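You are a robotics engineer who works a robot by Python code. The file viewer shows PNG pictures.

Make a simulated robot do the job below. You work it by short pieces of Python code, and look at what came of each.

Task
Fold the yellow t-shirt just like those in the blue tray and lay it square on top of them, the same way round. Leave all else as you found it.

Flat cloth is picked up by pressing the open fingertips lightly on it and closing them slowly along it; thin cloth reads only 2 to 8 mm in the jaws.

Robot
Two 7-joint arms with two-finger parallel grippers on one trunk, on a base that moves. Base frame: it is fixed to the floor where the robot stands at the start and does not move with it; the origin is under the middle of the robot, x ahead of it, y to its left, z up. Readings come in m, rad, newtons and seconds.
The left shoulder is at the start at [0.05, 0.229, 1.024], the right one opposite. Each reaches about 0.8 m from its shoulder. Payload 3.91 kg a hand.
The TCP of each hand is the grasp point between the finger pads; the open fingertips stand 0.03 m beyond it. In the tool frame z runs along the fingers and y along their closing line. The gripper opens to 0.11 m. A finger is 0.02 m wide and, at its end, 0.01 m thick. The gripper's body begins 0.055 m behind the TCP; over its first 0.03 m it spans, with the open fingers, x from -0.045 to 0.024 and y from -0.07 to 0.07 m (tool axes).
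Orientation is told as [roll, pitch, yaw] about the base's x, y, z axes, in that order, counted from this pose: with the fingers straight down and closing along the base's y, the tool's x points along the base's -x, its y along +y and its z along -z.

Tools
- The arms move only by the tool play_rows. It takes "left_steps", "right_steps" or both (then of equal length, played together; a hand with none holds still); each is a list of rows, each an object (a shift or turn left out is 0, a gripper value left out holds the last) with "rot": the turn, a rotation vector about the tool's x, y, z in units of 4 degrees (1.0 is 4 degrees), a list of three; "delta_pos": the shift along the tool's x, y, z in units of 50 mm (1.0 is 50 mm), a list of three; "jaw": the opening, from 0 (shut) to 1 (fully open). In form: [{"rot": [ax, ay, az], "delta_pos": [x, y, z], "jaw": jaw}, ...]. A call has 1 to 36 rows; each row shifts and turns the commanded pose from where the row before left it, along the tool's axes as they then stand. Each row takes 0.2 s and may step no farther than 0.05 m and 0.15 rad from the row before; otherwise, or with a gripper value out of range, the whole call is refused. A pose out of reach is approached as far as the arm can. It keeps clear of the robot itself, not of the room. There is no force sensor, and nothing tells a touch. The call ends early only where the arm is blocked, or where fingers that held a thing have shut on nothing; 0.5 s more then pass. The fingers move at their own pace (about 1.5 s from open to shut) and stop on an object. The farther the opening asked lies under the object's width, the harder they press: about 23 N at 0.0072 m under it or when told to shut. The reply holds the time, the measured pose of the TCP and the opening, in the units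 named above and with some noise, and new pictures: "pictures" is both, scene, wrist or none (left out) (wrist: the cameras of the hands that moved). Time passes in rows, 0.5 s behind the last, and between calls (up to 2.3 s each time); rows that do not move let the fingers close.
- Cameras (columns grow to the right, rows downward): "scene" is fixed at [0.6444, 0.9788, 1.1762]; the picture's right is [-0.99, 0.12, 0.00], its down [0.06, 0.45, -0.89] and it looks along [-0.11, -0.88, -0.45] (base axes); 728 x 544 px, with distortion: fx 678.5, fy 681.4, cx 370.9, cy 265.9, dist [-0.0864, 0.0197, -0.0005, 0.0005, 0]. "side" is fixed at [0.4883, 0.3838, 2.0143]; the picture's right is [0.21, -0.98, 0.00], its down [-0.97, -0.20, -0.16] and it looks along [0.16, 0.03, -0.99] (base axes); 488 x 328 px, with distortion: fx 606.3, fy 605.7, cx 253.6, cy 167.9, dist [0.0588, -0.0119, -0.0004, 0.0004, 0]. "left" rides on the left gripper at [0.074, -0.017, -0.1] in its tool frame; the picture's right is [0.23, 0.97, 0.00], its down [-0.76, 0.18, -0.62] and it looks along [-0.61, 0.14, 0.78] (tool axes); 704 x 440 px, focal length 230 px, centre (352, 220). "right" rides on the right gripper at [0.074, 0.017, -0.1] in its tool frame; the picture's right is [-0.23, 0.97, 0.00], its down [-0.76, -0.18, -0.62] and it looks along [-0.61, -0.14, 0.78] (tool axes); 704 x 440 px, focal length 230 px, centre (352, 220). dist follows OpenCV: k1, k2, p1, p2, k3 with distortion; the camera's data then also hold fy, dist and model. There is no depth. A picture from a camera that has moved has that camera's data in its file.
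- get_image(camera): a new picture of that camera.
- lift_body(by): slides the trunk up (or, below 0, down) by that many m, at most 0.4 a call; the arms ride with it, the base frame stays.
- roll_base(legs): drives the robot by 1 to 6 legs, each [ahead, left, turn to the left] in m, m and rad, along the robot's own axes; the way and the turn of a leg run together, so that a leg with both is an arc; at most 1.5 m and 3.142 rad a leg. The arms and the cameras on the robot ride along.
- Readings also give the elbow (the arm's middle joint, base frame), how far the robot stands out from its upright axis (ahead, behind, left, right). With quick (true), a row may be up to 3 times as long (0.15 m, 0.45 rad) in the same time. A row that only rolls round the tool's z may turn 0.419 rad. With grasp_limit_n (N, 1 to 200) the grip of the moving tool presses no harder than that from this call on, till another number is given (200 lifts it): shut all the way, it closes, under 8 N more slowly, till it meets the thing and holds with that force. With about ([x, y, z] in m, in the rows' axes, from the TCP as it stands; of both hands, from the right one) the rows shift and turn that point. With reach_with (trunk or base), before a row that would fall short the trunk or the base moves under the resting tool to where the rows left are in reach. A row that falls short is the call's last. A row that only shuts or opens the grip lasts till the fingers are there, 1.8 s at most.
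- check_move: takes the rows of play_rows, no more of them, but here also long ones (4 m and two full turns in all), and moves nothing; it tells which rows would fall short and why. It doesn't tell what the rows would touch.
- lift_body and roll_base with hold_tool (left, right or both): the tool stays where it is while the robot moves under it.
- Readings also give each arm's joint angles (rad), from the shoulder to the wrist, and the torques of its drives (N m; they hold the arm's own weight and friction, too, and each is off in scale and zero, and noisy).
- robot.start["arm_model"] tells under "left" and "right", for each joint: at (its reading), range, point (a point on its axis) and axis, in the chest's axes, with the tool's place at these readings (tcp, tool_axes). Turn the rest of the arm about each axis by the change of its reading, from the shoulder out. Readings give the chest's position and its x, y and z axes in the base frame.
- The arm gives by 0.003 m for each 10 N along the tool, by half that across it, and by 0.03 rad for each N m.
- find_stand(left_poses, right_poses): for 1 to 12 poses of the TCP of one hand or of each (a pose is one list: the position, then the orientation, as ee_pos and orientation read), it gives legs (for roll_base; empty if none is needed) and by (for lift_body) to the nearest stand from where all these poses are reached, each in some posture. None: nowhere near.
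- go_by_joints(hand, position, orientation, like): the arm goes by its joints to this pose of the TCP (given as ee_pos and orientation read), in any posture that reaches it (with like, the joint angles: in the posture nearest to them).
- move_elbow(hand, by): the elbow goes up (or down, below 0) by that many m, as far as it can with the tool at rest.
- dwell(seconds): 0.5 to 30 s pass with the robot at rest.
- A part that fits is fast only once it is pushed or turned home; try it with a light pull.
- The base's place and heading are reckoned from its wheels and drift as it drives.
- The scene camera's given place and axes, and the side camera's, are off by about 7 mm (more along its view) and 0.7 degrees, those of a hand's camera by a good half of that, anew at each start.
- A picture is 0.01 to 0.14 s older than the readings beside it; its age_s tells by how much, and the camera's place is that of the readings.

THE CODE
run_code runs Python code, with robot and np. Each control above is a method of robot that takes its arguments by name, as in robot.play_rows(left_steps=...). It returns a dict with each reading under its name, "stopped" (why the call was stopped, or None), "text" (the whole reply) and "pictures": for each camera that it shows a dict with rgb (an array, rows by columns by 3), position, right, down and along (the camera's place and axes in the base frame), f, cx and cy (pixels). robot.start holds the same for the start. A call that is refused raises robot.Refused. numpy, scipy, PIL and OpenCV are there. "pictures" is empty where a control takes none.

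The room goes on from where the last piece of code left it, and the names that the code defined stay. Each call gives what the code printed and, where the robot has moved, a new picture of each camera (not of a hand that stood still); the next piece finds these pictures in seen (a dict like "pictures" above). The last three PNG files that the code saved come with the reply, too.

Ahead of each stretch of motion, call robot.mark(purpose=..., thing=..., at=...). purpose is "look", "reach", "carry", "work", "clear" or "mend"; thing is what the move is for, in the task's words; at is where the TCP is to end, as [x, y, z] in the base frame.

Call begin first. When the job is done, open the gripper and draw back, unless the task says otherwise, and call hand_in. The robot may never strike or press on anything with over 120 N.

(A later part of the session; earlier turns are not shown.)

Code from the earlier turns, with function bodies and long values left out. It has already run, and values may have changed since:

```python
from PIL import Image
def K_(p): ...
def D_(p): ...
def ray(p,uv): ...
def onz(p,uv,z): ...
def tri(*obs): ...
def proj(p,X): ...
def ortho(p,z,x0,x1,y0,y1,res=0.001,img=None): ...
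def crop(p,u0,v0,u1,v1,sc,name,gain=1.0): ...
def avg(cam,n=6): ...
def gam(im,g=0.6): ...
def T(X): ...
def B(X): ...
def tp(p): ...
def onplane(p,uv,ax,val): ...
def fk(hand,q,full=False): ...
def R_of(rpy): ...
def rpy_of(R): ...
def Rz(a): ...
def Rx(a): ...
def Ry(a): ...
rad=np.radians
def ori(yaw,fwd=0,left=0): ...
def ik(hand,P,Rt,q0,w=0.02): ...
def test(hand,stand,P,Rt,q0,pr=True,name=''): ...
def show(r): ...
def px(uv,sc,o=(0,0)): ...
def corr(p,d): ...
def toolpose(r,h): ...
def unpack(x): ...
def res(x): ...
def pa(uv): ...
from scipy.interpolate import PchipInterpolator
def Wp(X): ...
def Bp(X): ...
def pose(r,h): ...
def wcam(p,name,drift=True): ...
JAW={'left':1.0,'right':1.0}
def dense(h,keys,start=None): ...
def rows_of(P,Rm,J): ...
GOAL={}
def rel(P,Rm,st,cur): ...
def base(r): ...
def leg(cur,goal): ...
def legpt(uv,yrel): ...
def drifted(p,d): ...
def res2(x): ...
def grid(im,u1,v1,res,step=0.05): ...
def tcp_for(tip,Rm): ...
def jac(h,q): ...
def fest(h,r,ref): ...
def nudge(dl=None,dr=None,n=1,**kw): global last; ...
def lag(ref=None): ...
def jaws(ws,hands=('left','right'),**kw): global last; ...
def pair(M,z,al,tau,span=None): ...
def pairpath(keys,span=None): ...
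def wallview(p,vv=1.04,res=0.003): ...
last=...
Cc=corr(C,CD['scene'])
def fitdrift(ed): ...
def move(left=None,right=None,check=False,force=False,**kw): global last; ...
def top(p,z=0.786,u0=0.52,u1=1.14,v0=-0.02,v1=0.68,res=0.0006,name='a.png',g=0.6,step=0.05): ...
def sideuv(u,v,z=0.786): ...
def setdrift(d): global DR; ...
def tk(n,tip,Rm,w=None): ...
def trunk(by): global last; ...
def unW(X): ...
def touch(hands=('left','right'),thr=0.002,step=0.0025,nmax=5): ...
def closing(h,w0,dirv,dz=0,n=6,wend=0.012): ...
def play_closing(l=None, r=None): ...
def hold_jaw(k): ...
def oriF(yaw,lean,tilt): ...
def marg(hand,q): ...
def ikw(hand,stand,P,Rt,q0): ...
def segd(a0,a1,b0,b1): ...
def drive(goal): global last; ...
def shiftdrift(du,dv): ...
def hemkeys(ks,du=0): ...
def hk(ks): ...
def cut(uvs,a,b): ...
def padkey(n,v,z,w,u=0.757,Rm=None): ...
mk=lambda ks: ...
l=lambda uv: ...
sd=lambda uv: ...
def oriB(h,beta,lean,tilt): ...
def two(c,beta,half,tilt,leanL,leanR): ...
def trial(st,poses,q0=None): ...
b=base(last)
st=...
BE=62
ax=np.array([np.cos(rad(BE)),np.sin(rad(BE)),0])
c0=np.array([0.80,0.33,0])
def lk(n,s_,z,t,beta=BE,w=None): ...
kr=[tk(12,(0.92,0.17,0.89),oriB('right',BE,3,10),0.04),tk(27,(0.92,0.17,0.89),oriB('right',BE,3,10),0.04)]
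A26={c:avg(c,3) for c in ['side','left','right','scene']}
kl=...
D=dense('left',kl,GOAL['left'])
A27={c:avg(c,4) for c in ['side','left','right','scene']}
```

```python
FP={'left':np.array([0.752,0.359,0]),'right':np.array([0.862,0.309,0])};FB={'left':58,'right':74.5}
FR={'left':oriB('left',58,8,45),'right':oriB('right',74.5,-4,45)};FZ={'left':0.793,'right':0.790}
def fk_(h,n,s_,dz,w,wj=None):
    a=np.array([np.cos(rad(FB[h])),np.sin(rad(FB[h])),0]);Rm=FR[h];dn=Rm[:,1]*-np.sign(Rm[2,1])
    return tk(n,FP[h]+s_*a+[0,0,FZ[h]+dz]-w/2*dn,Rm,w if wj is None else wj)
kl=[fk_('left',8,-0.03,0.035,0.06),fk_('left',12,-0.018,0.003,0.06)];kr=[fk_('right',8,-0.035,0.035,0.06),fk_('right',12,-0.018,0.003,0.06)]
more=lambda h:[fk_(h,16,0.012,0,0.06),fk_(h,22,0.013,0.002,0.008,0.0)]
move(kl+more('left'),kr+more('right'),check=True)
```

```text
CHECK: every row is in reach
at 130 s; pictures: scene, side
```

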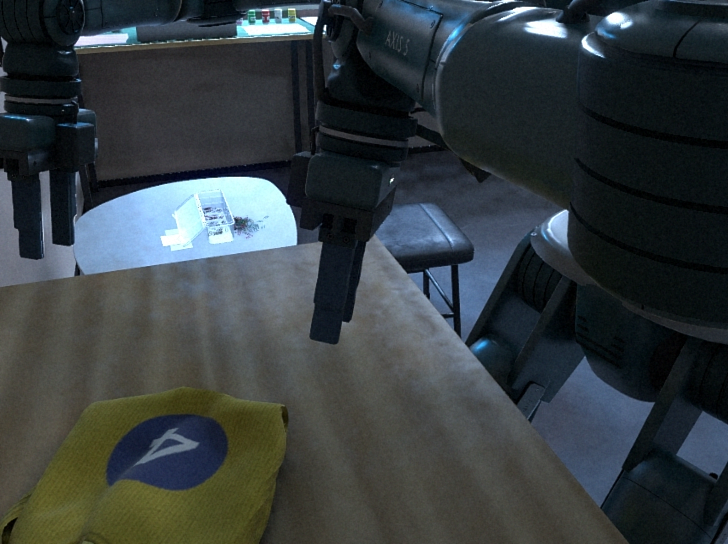

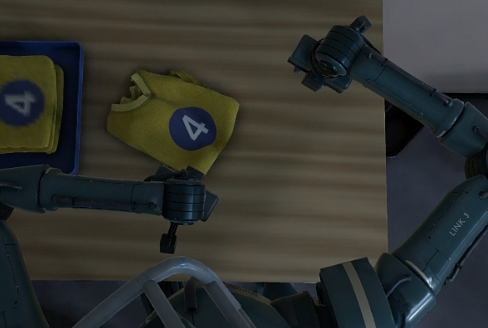

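```python
robot.mark(purpose='mend',thing='yellow t-shirt',at=Bp(more('left')[-1][1]).tolist())
move(kl,kr)
A28={c:avg(c,3) for c in ['side','left','right','scene']}
Image.fromarray(np.hstack([gam(A28['left']['f32'][40:290,230:560],0.55),gam(A28['right']['f32'][40:290,150:480],0.65)])).resize((660*2,250*2),Image.BICUBIC).save('b.png')
Image.fromarray(gam(A28['scene']['f32'][300:544,0:340],0.55)).resize((340*4,244*4),Image.BICUBIC).save('c.png')
top(wcam(A28['side'],'side'),0.80,0.66,1.02,0.24,0.64,0.0004,step=0.02)
```

```text
left at [0.7384 0.3457 0.8385] err [-0.0006 -0.0004  0.0003] rot [ 0.001  0.    -0.001] w 0.0604 q [ 1.51 -0.32 -2.06  1.66  1.05 -1.8   1.18] elb [0.67 0.51 1.11]
right at [0.8594 0.2914 0.8354] err [0.0001 0.0003 0.    ] rot [-0.004  0.003  0.002] w 0.0603 q [ 0.98  1.02 -1.38  1.89  1.49 -0.62 -1.94] elb [ 0.7  -0.1   1.04]
t 133.2 stopped None chest z 1.1343
at 133 s; pictures: scene, right, left, side, b.png, c.png, a.png
```

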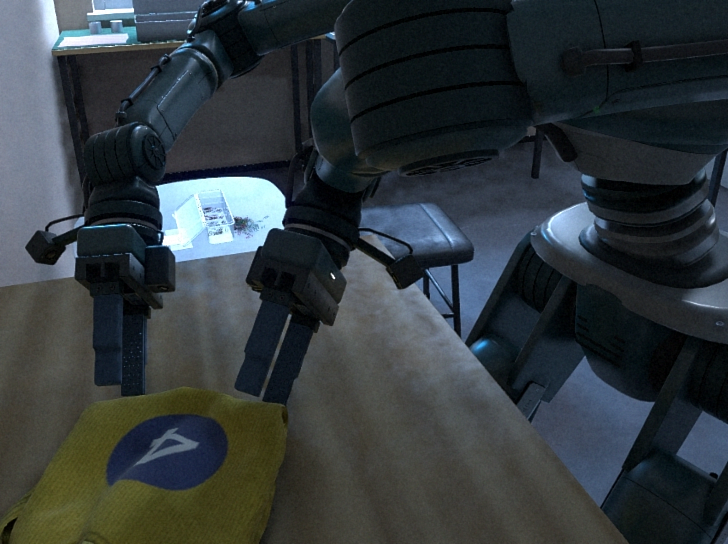

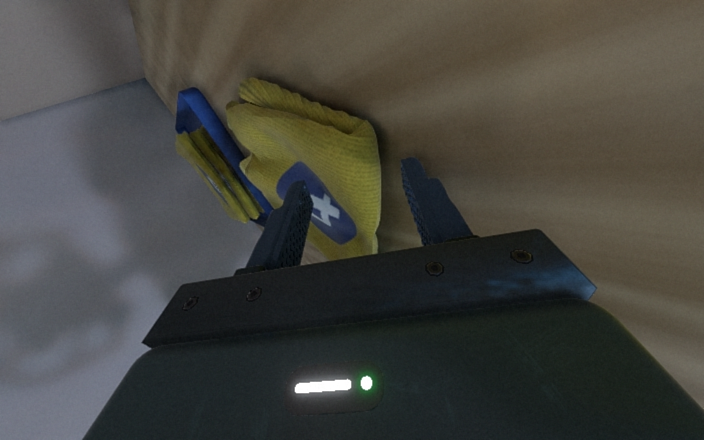

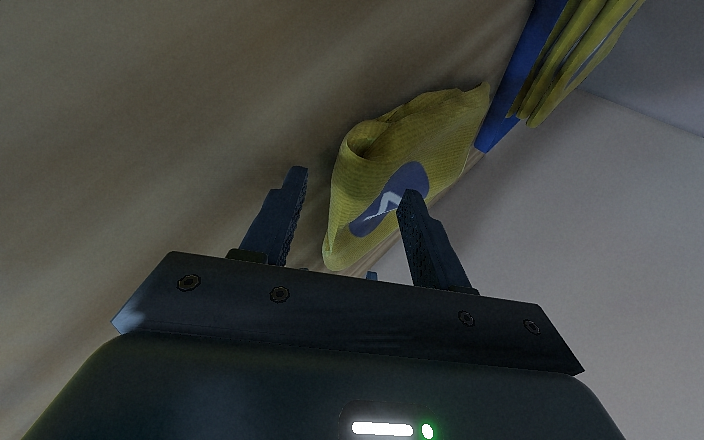

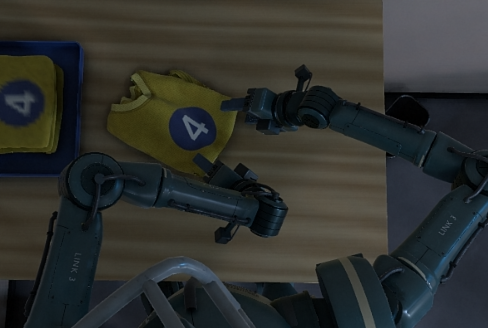

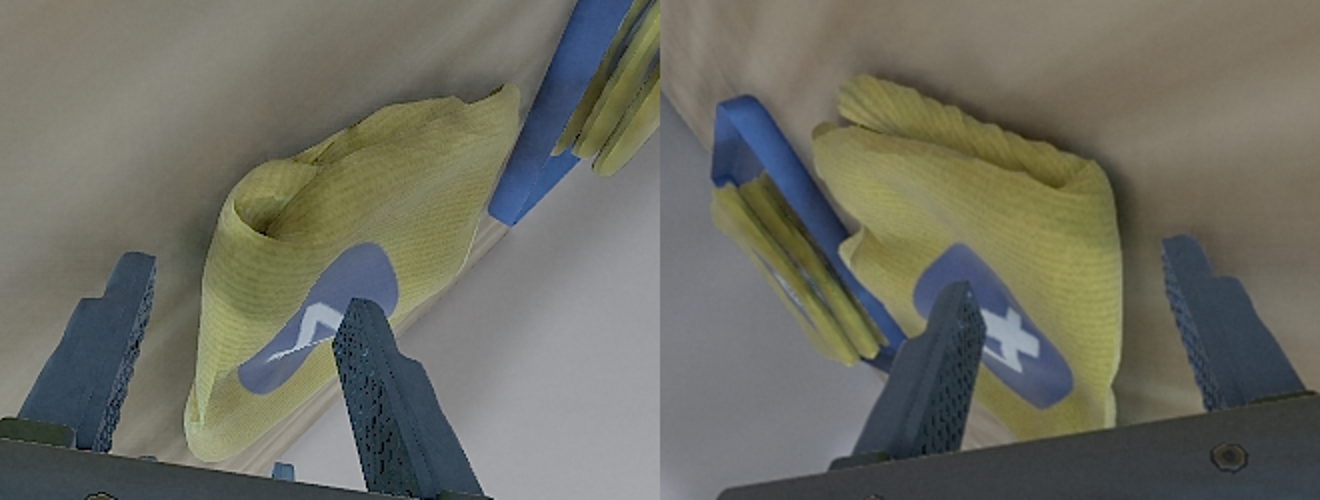

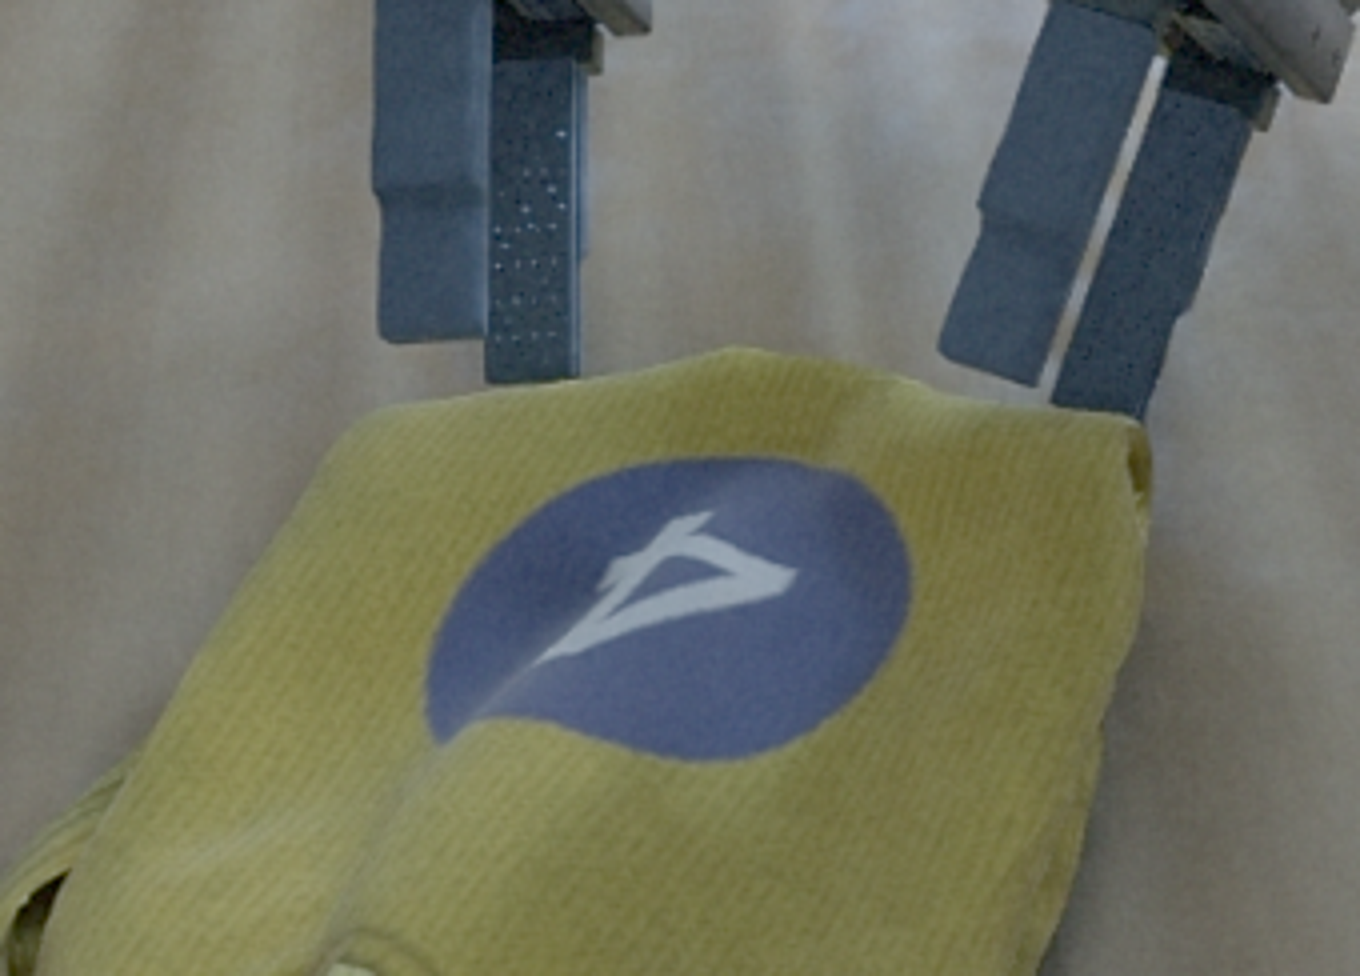

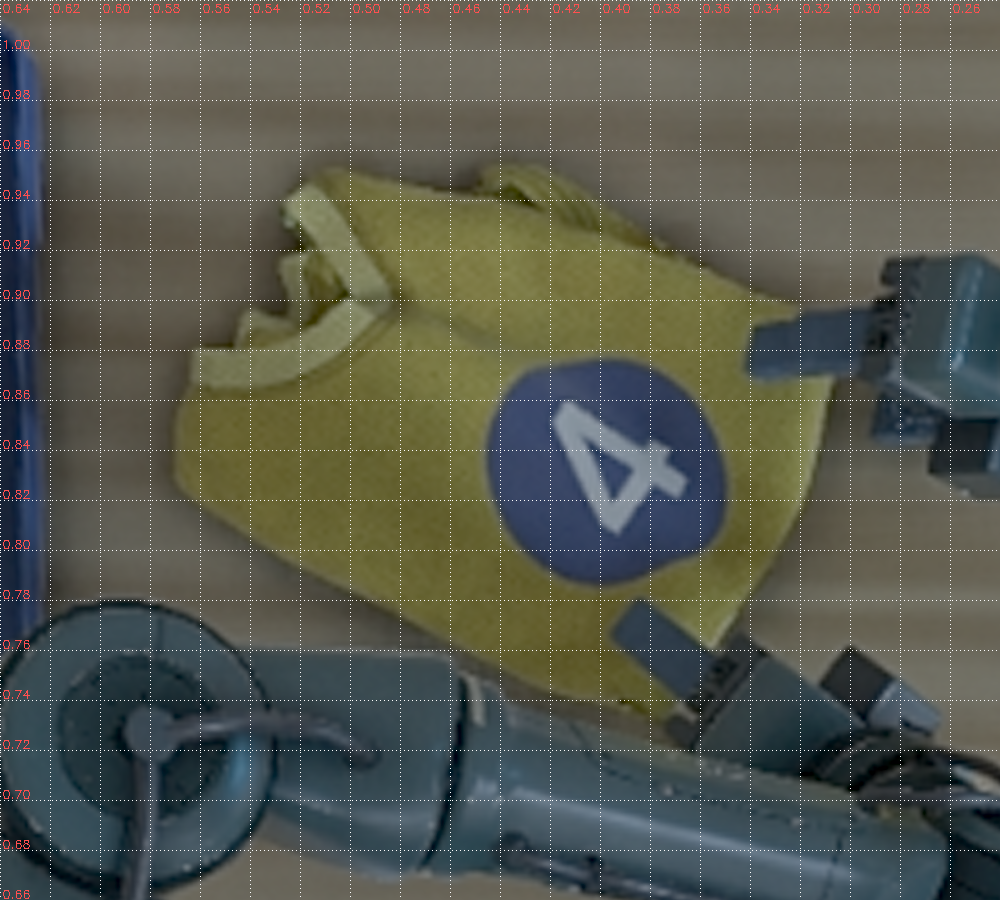

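```python
shiftdrift(-0.004,0.001)
FP['right']=np.array([0.864,0.3085,0])
ws=[0.058,0.054,0.050,0.046,0.040,0.034,0.027,0.020,0.014,0.0,0.0];ss=[-0.010,-0.002,0.005,0.010,0.011,0.011,0.011,0.011,0.011,0.011,0.011];dz=[0.001,0,0,0,0,0.0005,0.001,0.0015,0.002,0.003,0.003]
DD=[]
for h in('left','right'):
    P=[GOAL[h][0]]+[fk_(h,0,s_,z,max(w,0.009))[1] for w,s_,z in zip(ws,ss,dz)]
    DD.append((np.array(P),np.array([FR[h]]*len(P)),np.array([0.06]+ws)/0.11))
move(*DD);lag()
A29={c:avg(c,3) for c in ['side','left','right','scene']}
Image.fromarray(np.hstack([gam(A29['left']['f32'][40:290,230:560],0.55),gam(A29['right']['f32'][40:290,150:480],0.65)])).resize((660*2,250*2),Image.BICUBIC).save('b.png')
Image.fromarray(gam(A29['scene']['f32'][300:544,0:340],0.55)).resize((340*4,244*4),Image.BICUBIC).save('c.png')
```

```text
left at [0.7443 0.355  0.8208] err [-0.0005 -0.0004  0.0006] rot [0.002 0.    0.001] w 0.0085 q [ 1.48 -0.3  -2.1   1.62  1.01 -1.76  1.17] elb [0.67 0.52 1.1 ]
right at [0.864  0.3012 0.8185] err [-0.0001  0.      0.0012] rot [ 0.002  0.    -0.003] w 0.0073 q [ 0.96  0.97 -1.38  1.82  1.49 -0.6  -1.97] elb [ 0.7  -0.09  1.03]
t 135.8 stopped None chest z 1.1343
left [0.7443 0.355  0.8208] lag [-0.0005 -0.0004  0.0006] rot [0.002 0.    0.001] w 0.0085 F None None
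right [0.864  0.3012 0.8185] lag [-0.0001  0.      0.0012] rot [ 0.002  0.    -0.003] w 0.0073 F None None
at 137 s; pictures: scene, right, left, side, b.png, c.png
```

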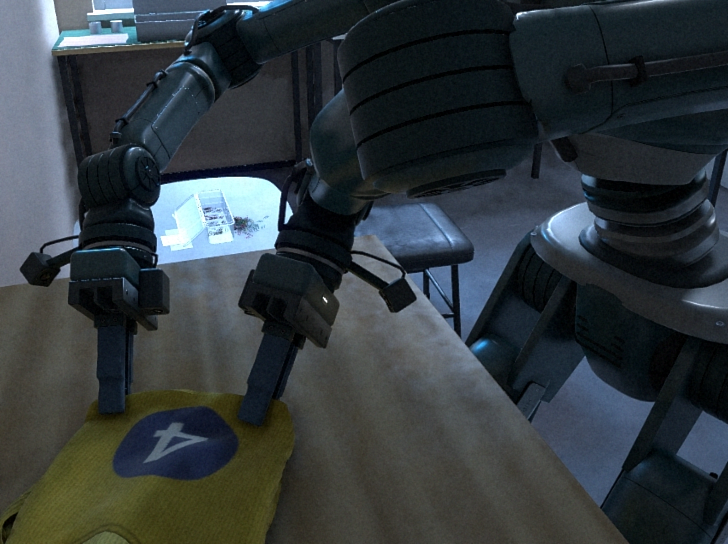

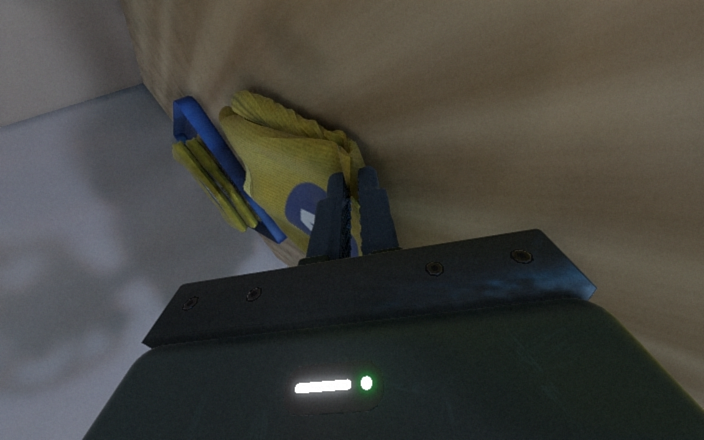

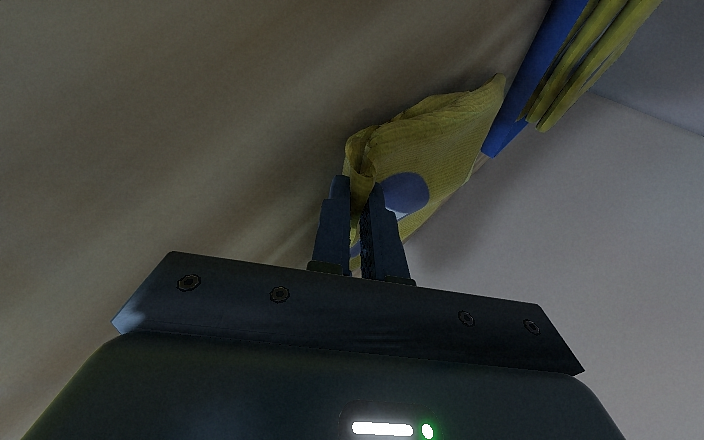

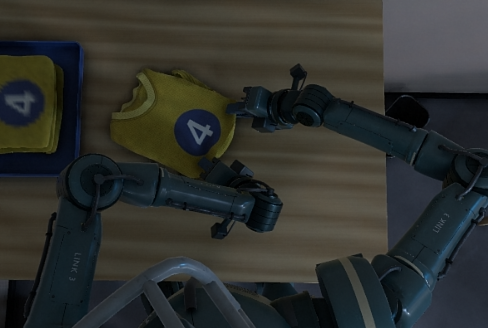

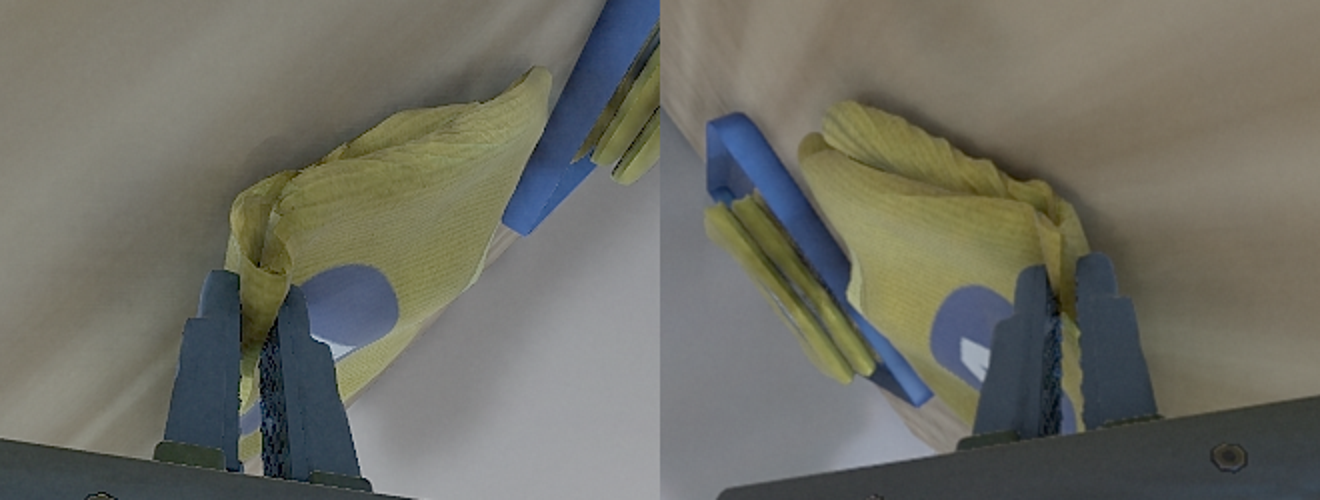

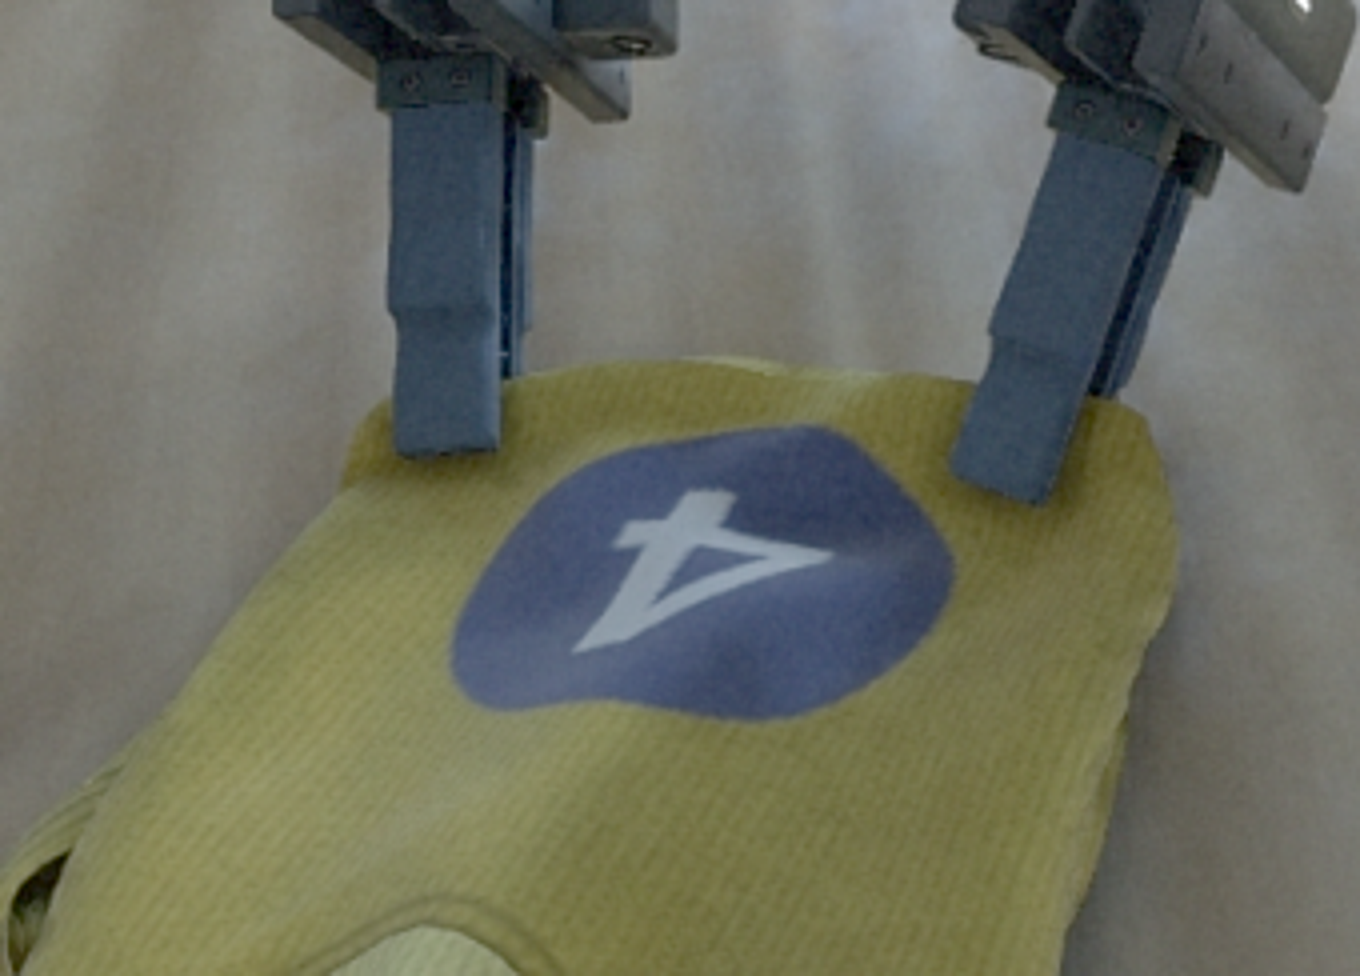

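```python
def two2(c,beta,half,tilt,div=0,leanL=8,leanR=-4):
    e=Rz(rad(beta-90))@np.array([1.,0,0]);RL_=oriB('left',beta-div,leanL,tilt);RR_=oriB('right',beta+div,leanR,tilt)
    return (tcp_for(np.array(c)-half*e,RL_),RL_),(tcp_for(np.array(c)+half*e+[0,0,-0.0025],RR_),RR_)
def twopath(keys,jaw=None):
    # keys: n,u,v,z,beta,half,tilt,div,leanL,leanR
    ks=[k[0] for k in keys];V=PchipInterpolator(ks,np.array([k[1:] for k in keys],float))(np.arange(ks[-1]+1));out=[]
    for i,h in enumerate(('left','right')):
        ps=[two2(v[:3],*v[3:])[i] for v in V];P=np.array([p[0] for p in ps]);Rm=np.array([p[1] for p in ps]);P[0],Rm[0]=GOAL[h]
        out.append((P,Rm,np.full(len(P),JAW[h]) if jaw is None else np.interp(np.arange(len(P)),*jaw)/0.11))
    return out
tl=GOAL['left'][0]+0.03*GOAL['left'][1][:,2];tr=GOAL['right'][0]+0.03*GOAL['right'][1][:,2];cc=(tl+tr)/2;d_=tr-tl
b0=90+np.degrees(np.arctan2(d_[1],d_[0]));h0=np.linalg.norm(d_[:2])/2;print(cc,b0,h0)
keys=[(0,cc[0],cc[1],tl[2],b0,h0,45,8.2,8,-4),(3,0.818,0.354,0.83,66,h0+0.001,45,6,8,-4),(9,0.845,0.405,0.94,64,0.063,45,1,8,-4),(16,0.865,0.445,1.06,60,0.0645,45,0,8,-4),(19,0.865,0.45,1.09,58,0.0645,45,0,8,-4)]
robot.mark(purpose='carry',thing='yellow t-shirt',at=Bp((0.80,0.66,0.875)).tolist())
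move(*twopath(keys))
for i in range(4): robot.get_image(camera='side')
A30={c:avg(c,2) for c in ['side','left','right','scene']}
Image.fromarray(np.hstack([gam(A30['left']['f32'][0:290,100:500],0.55),gam(A30['right']['f32'][0:290,220:620],0.65)])).resize((800*2,290*2),Image.BICUBIC).save('b.png')
Image.fromarray(gam(A30['scene']['f32'][0:544,0:400],0.55)).resize((800,1088),Image.BICUBIC).save('c.png')
```

```text
[0.8137 0.3466 0.7977] 65.71190104648045 0.059394406517518684
left at [0.7957 0.4683 1.1118] err [ 0.0001 -0.0002  0.0008] rot [-0.002 -0.     0.002] w 0.0085 q [ 2.18  0.16 -1.8   1.84  1.46 -1.74  0.69] elb [0.6  0.65 1.31]
right at [0.9109 0.3972 1.1095] err [0.0006 0.0004 0.0008] rot [0.001 0.005 0.004] w 0.0073 q [ 1.54  0.66 -1.18  1.76  1.43 -1.18 -1.24] elb [0.78 0.01 1.13]
t 141.2 stopped None chest z 1.1336
at 142 s; pictures: scene, right, left, side, b.png, c.png
```

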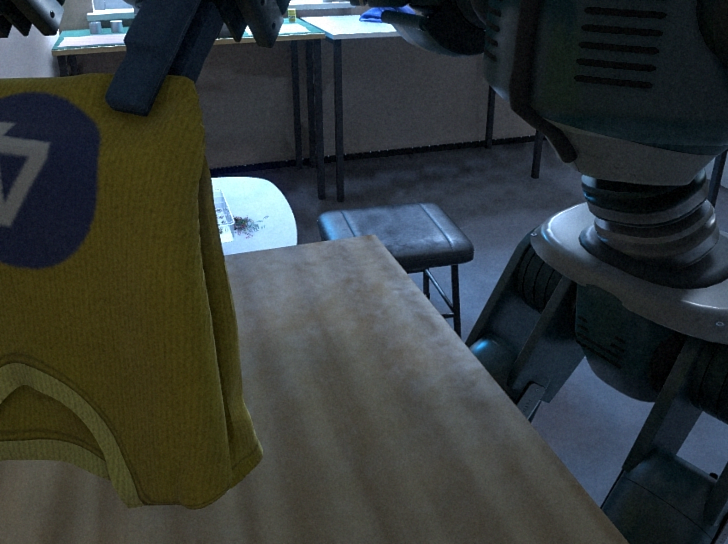

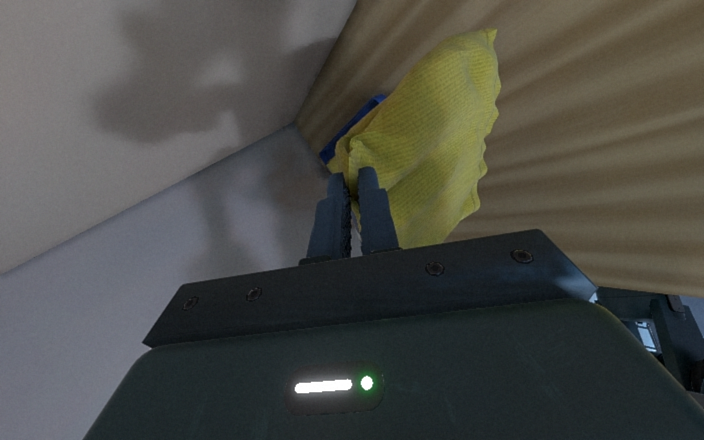

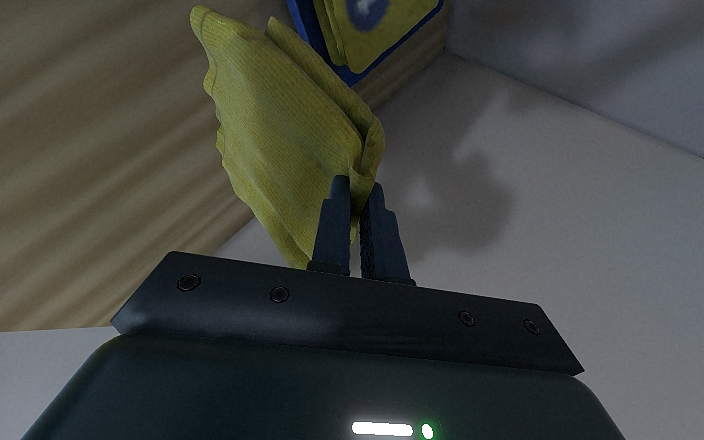

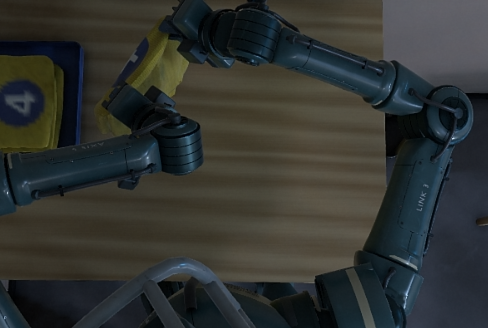

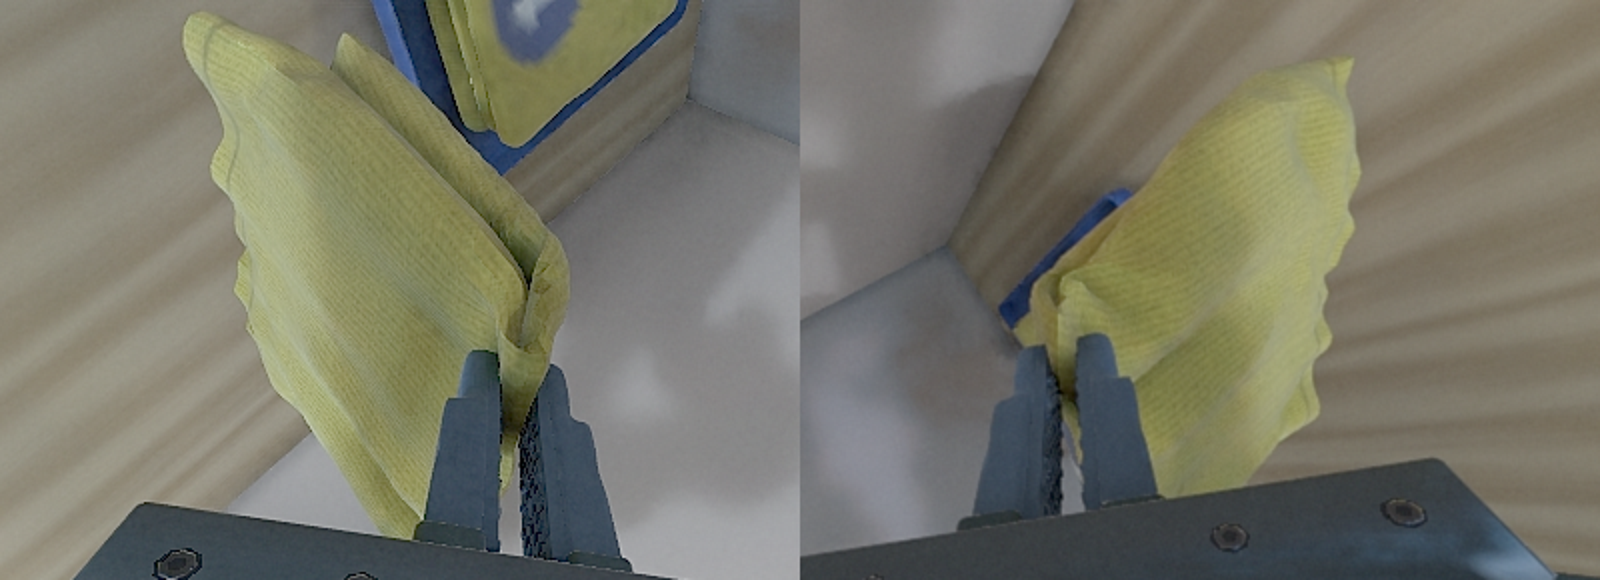

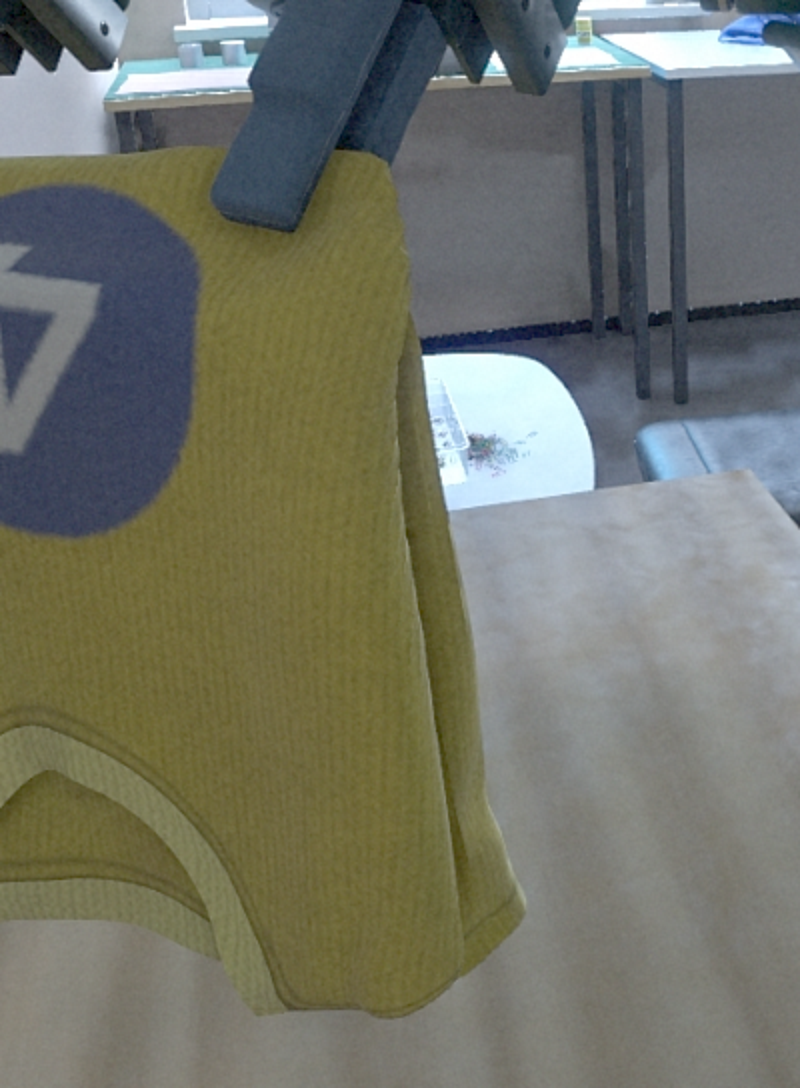

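```python
S30=wcam(A30['side'],'side');L30=wcam(A30['left'],'left');R30=wcam(A30['right'],'right');C30=wcam(A30['scene'],'scene')
c=np.array([0.865,0.45,1.09]);a=np.array([np.cos(rad(58)),np.sin(rad(58)),0]);e=np.array([a[1],-a[0],0])
loc=lambda X:np.array([(X-c)@e,(X-c)@a,X[2]-c[2]]).round(3)
l=lambda uv:px(uv,2,(100,0));rr_=lambda uv:px((uv[0]-800,uv[1]),2,(220,0));sc_=lambda uv:px(uv,2)
for n,ob in dict(hemnear=[(L30,l((195,18))),(C30,sc_((525,905)))],hemnear2=[(L30,l((195,18))),(R30,rr_((1318,412)))],hemfar=[(R30,rr_((1352,60))),(S30,(188,62))],hemfar2=[(R30,rr_((1352,60))),(L30,l((275,388)))],shoulder=[(L30,l((345,35))),(C30,sc_((420,1008)))],foldnear=[(L30,l((503,345))),(C30,sc_((385,158)))]).items():
    X,er=tri(*ob);print(n,loc(X),er)
def onloc(p,uv,aa):
    o,d=ray(p,uv);return loc(o+d*((c+aa*a-o)@a)/(d@a))
for uv in [(260,1015),(420,1008),(30,918),(60,185),(60,537),(200,300),(410,300),(440,700)]: print(uv,onloc(C30,sc_(uv),0.015))
for uv in [(1352,60),(1360,170),(1352,228),(1325,285),(1330,342),(1318,412)]: print('hem',[ (lambda X:loc(X))(onz(R30,rr_(uv),z)) for z in (0.86,0.87)])
Image.fromarray(gam(A30['side']['f32'][0:160,70:230],0.55)).resize((960,960),Image.BICUBIC).save('a.png')
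```

```text
hemnear [-0.109 -0.003 -0.203] [0.0018, 0.0018]
hemnear2 [-0.11  -0.009 -0.206] [0.0053, 0.0053]
hemfar [ 0.096  0.005 -0.224] [0.001, 0.001]
hemfar2 [ 0.099  0.003 -0.208] [0.0025, 0.0025]
shoulder [-0.109  0.057 -0.186] [0.0064, 0.0064]
foldnear [-0.086 -0.013  0.01 ] [0.0046, 0.0046]
(260, 1015) [-0.019  0.015 -0.254]
(420, 1008) [-0.077  0.015 -0.235]
(30, 918) [ 0.063  0.015 -0.232]
(60, 185) [-0.012  0.015  0.01 ]
(60, 537) [ 0.011  0.015 -0.085]
(200, 300) [-0.046  0.015 -0.016]
(410, 300) [-0.1    0.015 -0.012]
(440, 700) [-0.097  0.015 -0.119]
hem [array([ 0.095,  0.008, -0.23 ]), array([ 0.097,  0.004, -0.22 ])]
hem [array([ 0.046, -0.005, -0.23 ]), array([ 0.049, -0.008, -0.22 ])]
hem [array([ 0.015, -0.006, -0.23 ]), array([ 0.019, -0.009, -0.22 ])]
hem [array([-0.023,  0.003, -0.23 ]), array([-0.017, -0.   , -0.22 ])]
hem [array([-0.065, -0.006, -0.23 ]), array([-0.058, -0.009, -0.22 ])]
hem [array([-0.13 , -0.007, -0.23 ]), array([-0.121, -0.01 , -0.22 ])]
at 142 s; pictures: a.png
```

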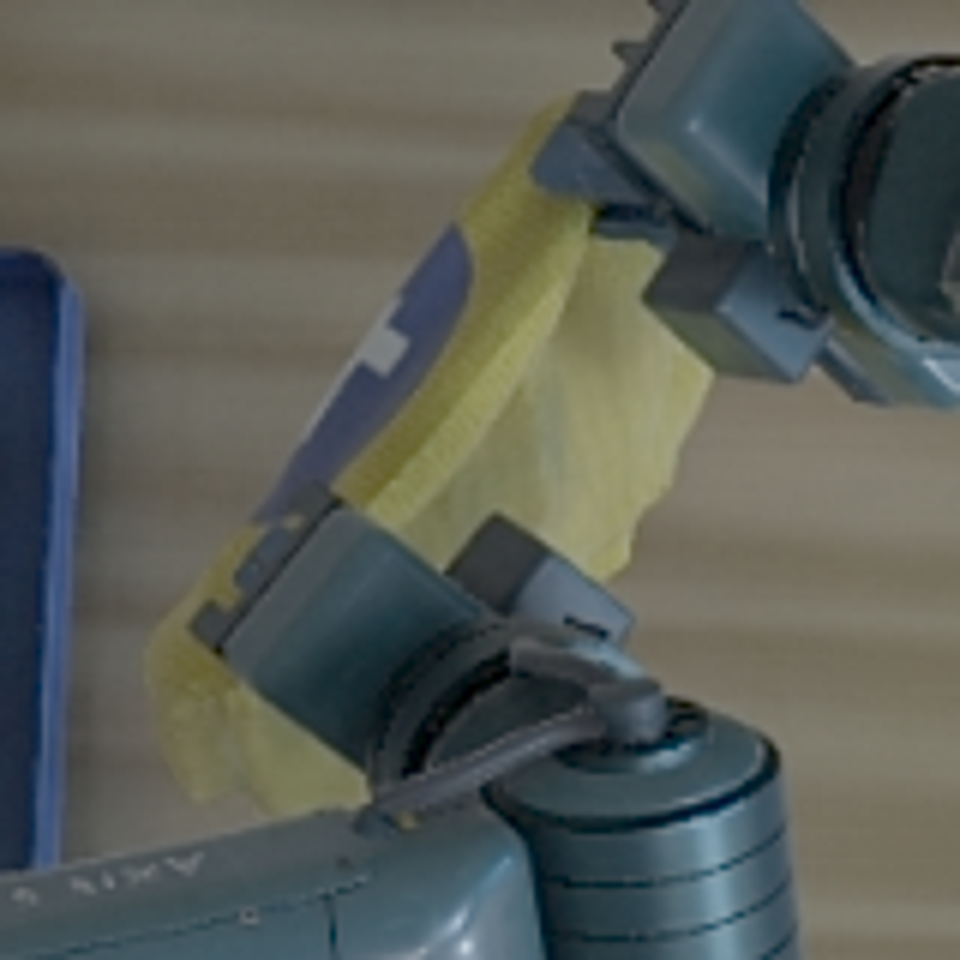

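```python
def support(p,uvs,st):
    u,v,psi=st;n=np.array([-np.sin(rad(psi)),np.cos(rad(psi)),0])
    for uv in uvs:
        o,d=ray(p,uv);t=(-0.16-(o-[u,v,0])@n)/(d@n);X=o+t*d;m=np.array([-d[1],d[0]]);m/=np.linalg.norm(m)
        print('  z %.3f  dir %.0f  support %.3f'%(X[2],np.degrees(np.arctan2(m[1],m[0]))-psi,(X[:2]-[u,v])@m))
print('now');support(Cc,[(531,238),(515,265),(495,298),(478,325),(468,345)],base(last))
print('A3');support(Cc,[(546,188),(513,232),(502,268),(490,302),(479,335)],(0.2392,0.1866,35.25))
print('A4');support(Cc,[(507,222),(489,262),(487,290),(478,320)],(0.3467,0.28,36.7))
lay=[((0.868,0.915,1.07),85,6),((0.868,0.88,1.035),78,5),((0.868,0.80,0.975),65,3),((0.868,0.68,0.86),48,0)]
q0=(np.array([1.7,-0.1,-1.5,1.0,1.0,-1.0,0.6]),np.array([1.5,0.1,-1.5,0.7,1.3,-0.5,-1.3]))
for st in [(0.385,0.33,42,1.134),(0.385,0.33,47,1.134),(0.38,0.33,52,1.134),(0.385,0.33,47,1.09)]:
    print(st)
    for o in trial(st,[two2(c_,91,0.0645,t,0,8+dl,-4+dl) for c_,t,dl in lay],q0): print('   ',o)
```

```text
now
  z 0.814  dir -49  support 0.086
  z 0.783  dir -48  support 0.099
  z 0.744  dir -46  support 0.116
  z 0.713  dir -45  support 0.132
  z 0.688  dir -44  support 0.141
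A3
  z 0.817  dir -70  support 0.118
  z 0.784  dir -67  support 0.153
  z 0.738  dir -67  support 0.162
  z 0.697  dir -66  support 0.174
  z 0.656  dir -65  support 0.185
A4
  z 0.820  dir -68  support 0.119
  z 0.781  dir -67  support 0.134
  z 0.739  dir -67  support 0.134
  z 0.704  dir -66  support 0.141
(0.385, 0.33, 42, 1.134)
    0.000/0.006 m0.43/0.01 q4 1.27/0.18 d0.14 elL [0.48 0.75 1.2 ]
    0.000/0.000 m0.38/0.41 q4 1.30/0.59 d0.16 elL [0.49 0.75 1.18]
    0.000/0.000 m0.28/0.70 q4 1.33/1.02 d0.16 elL [0.51 0.73 1.16]
    0.000/0.000 m0.23/0.97 q4 1.22/1.28 d0.16 elL [0.54 0.68 1.09]
(0.385, 0.33, 47, 1.134)
    0.000/0.000 m0.40/0.37 q4 1.14/0.57 d0.16 elL [0.47 0.73 1.19]
    0.000/0.000 m0.38/0.62 q4 1.18/0.83 d0.16 elL [0.48 0.73 1.18]
    0.000/0.000 m0.30/0.89 q4 1.21/1.16 d0.17 elL [0.5  0.71 1.15]
    0.000/0.000 m0.12/1.04 q4 1.11/1.39 d0.17 elL [0.52 0.66 1.08]
(0.38, 0.33, 52, 1.134)
    0.000/0.000 m0.25/0.58 q4 0.97/0.78 d0.16 elL [0.47 0.71 1.18]
    0.000/0.000 m0.24/0.80 q4 1.01/0.98 d0.17 elL [0.47 0.71 1.16]
    0.000/0.000 m0.16/1.04 q4 1.06/1.27 d0.17 elL [0.49 0.69 1.14]
    0.001/0.000 m0.01/1.04 q4 0.96/1.47 d0.17 elL [0.5  0.63 1.04]
(0.385, 0.33, 47, 1.09)
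    0.000/0.000 m0.41/0.48 q4 1.16/0.60 d0.16 elL [0.47 0.73 1.17]
    0.000/0.000 m0.39/0.65 q4 1.20/0.85 d0.17 elL [0.47 0.73 1.16]
    0.000/0.000 m0.31/0.91 q4 1.24/1.19 d0.17 elL [0.49 0.71 1.13]
    0.000/0.000 m0.14/1.07 q4 1.17/1.44 d0.17 elL [0.53 0.67 1.07]
at 142 s; pictures: none, as the robot has not moved
```

```python
k0=(0,0.865,0.45,1.09,58,0.0645,45,0,8,-4)
move(*twopath([k0,(8,0.965,0.478,1.097,58,0.0645,70,0,11,-1)]))
cur=base(last);st5=(0.38,0.33,48)
for n in('left_elbow','right_elbow'): print(n,rel(Wp(last[n]),np.eye(3),cur,st5)[0])
print(leg(cur,st5))
```

```text
left at [0.891  0.4916 1.1081] err [ 0.0002 -0.0001  0.001 ] rot [ 0.     0.006 -0.002] w 0.0083 q [ 2.14 -0.01 -2.06  1.63  1.07 -1.69  0.6 ] elb [0.62 0.6  1.29]
right at [1.0052 0.4199 1.1055] err [0.     0.0003 0.0007] rot [0.002 0.    0.002] w 0.007 q [ 1.36  0.63 -1.14  1.57  1.22 -0.65 -1.39] elb [0.78 0.01 1.09]
t 144.2 stopped None chest z 1.1341
left_elbow [0.4352 0.7037 1.2939]
right_elbow [0.8804 0.2938 1.0871]
[0.012153214642077415, 0.011164625260938065, 0.5742298082296827]
at 144 s; pictures: scene, right, left, side
```

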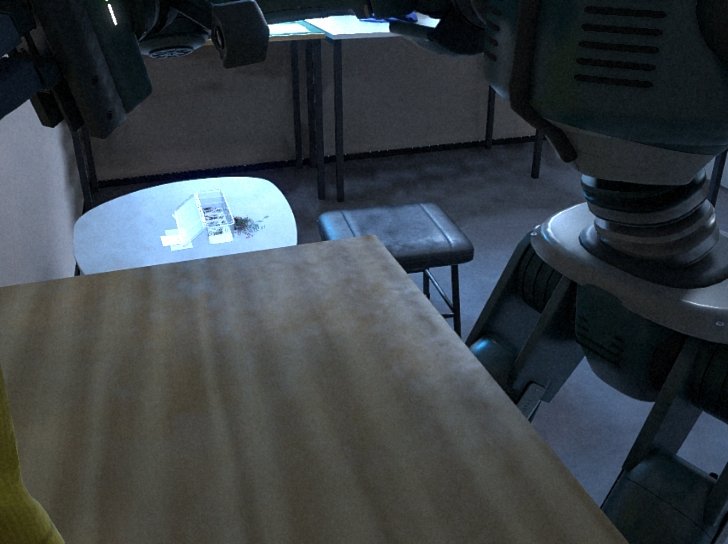

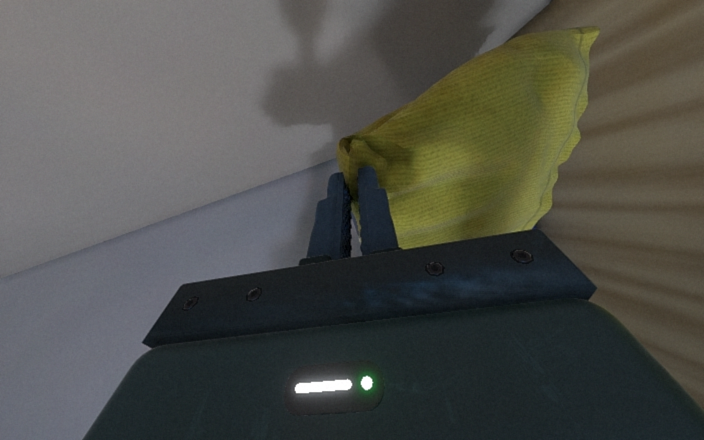

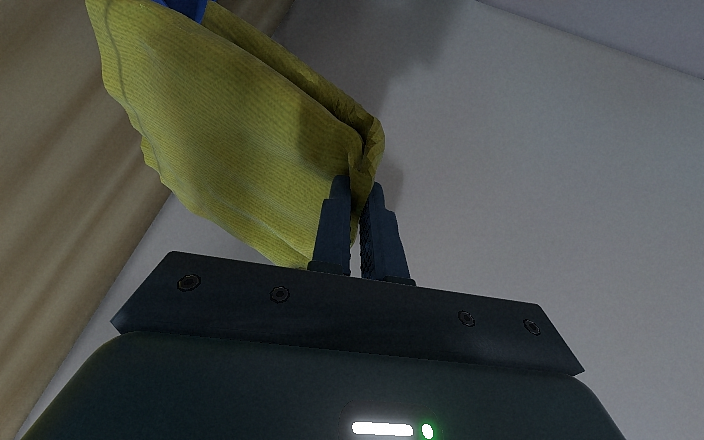

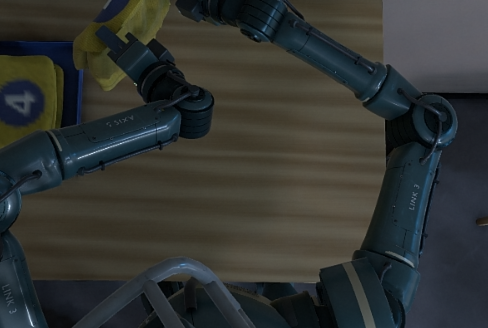

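```python
last=robot.move_elbow(hand='left',by=-0.07);print(last['stopped'],last['left_joint angles'],rel(Wp(last['left_elbow']),np.eye(3),cur,st5)[0])
drive(st5);print(GOAL)
for i in range(4): robot.get_image(camera='side')
A31={c:avg(c,2) for c in ['side','left','right','scene']};r31=last
Image.fromarray(gam(A31['left']['f32'],0.55)).resize((1408,880),Image.BICUBIC).save('a.png')
Image.fromarray(gam(A31['right']['f32'],0.65)).resize((1408,880),Image.BICUBIC).save('b.png')
Image.fromarray(gam(A31['side']['f32'][0:230,0:260],0.55)).resize((260*4,230*4),Image.BICUBIC).save('c.png')
```

```text
None [1.869, 0.086, -1.775, 1.635, 0.737, -1.927, 0.421] [0.4354 0.7471 1.2209]
base (np.float64(0.37808625279987773), np.float64(0.3172491011818622), np.float64(17.390886698355843)) stopped in leg 1: the robot was blocked (the scanner: something stands in the base's way); the commanded pose is now the measured one
{'left': (array([0.8842, 0.5137, 1.1077]), array([[-0.7616,  0.1673,  0.6261],
       [ 0.6447,  0.2939,  0.7057],
       [-0.066 ,  0.9411, -0.3316]])), 'right': (array([1.0014, 0.4464, 1.1056]), array([[ 0.8775, -0.1696,  0.4485],
       [-0.4795, -0.2968,  0.8259],
       [-0.007 , -0.9398, -0.3418]]))}
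at 150 s; pictures: scene, right, left, side, a.png, b.png, c.png
```

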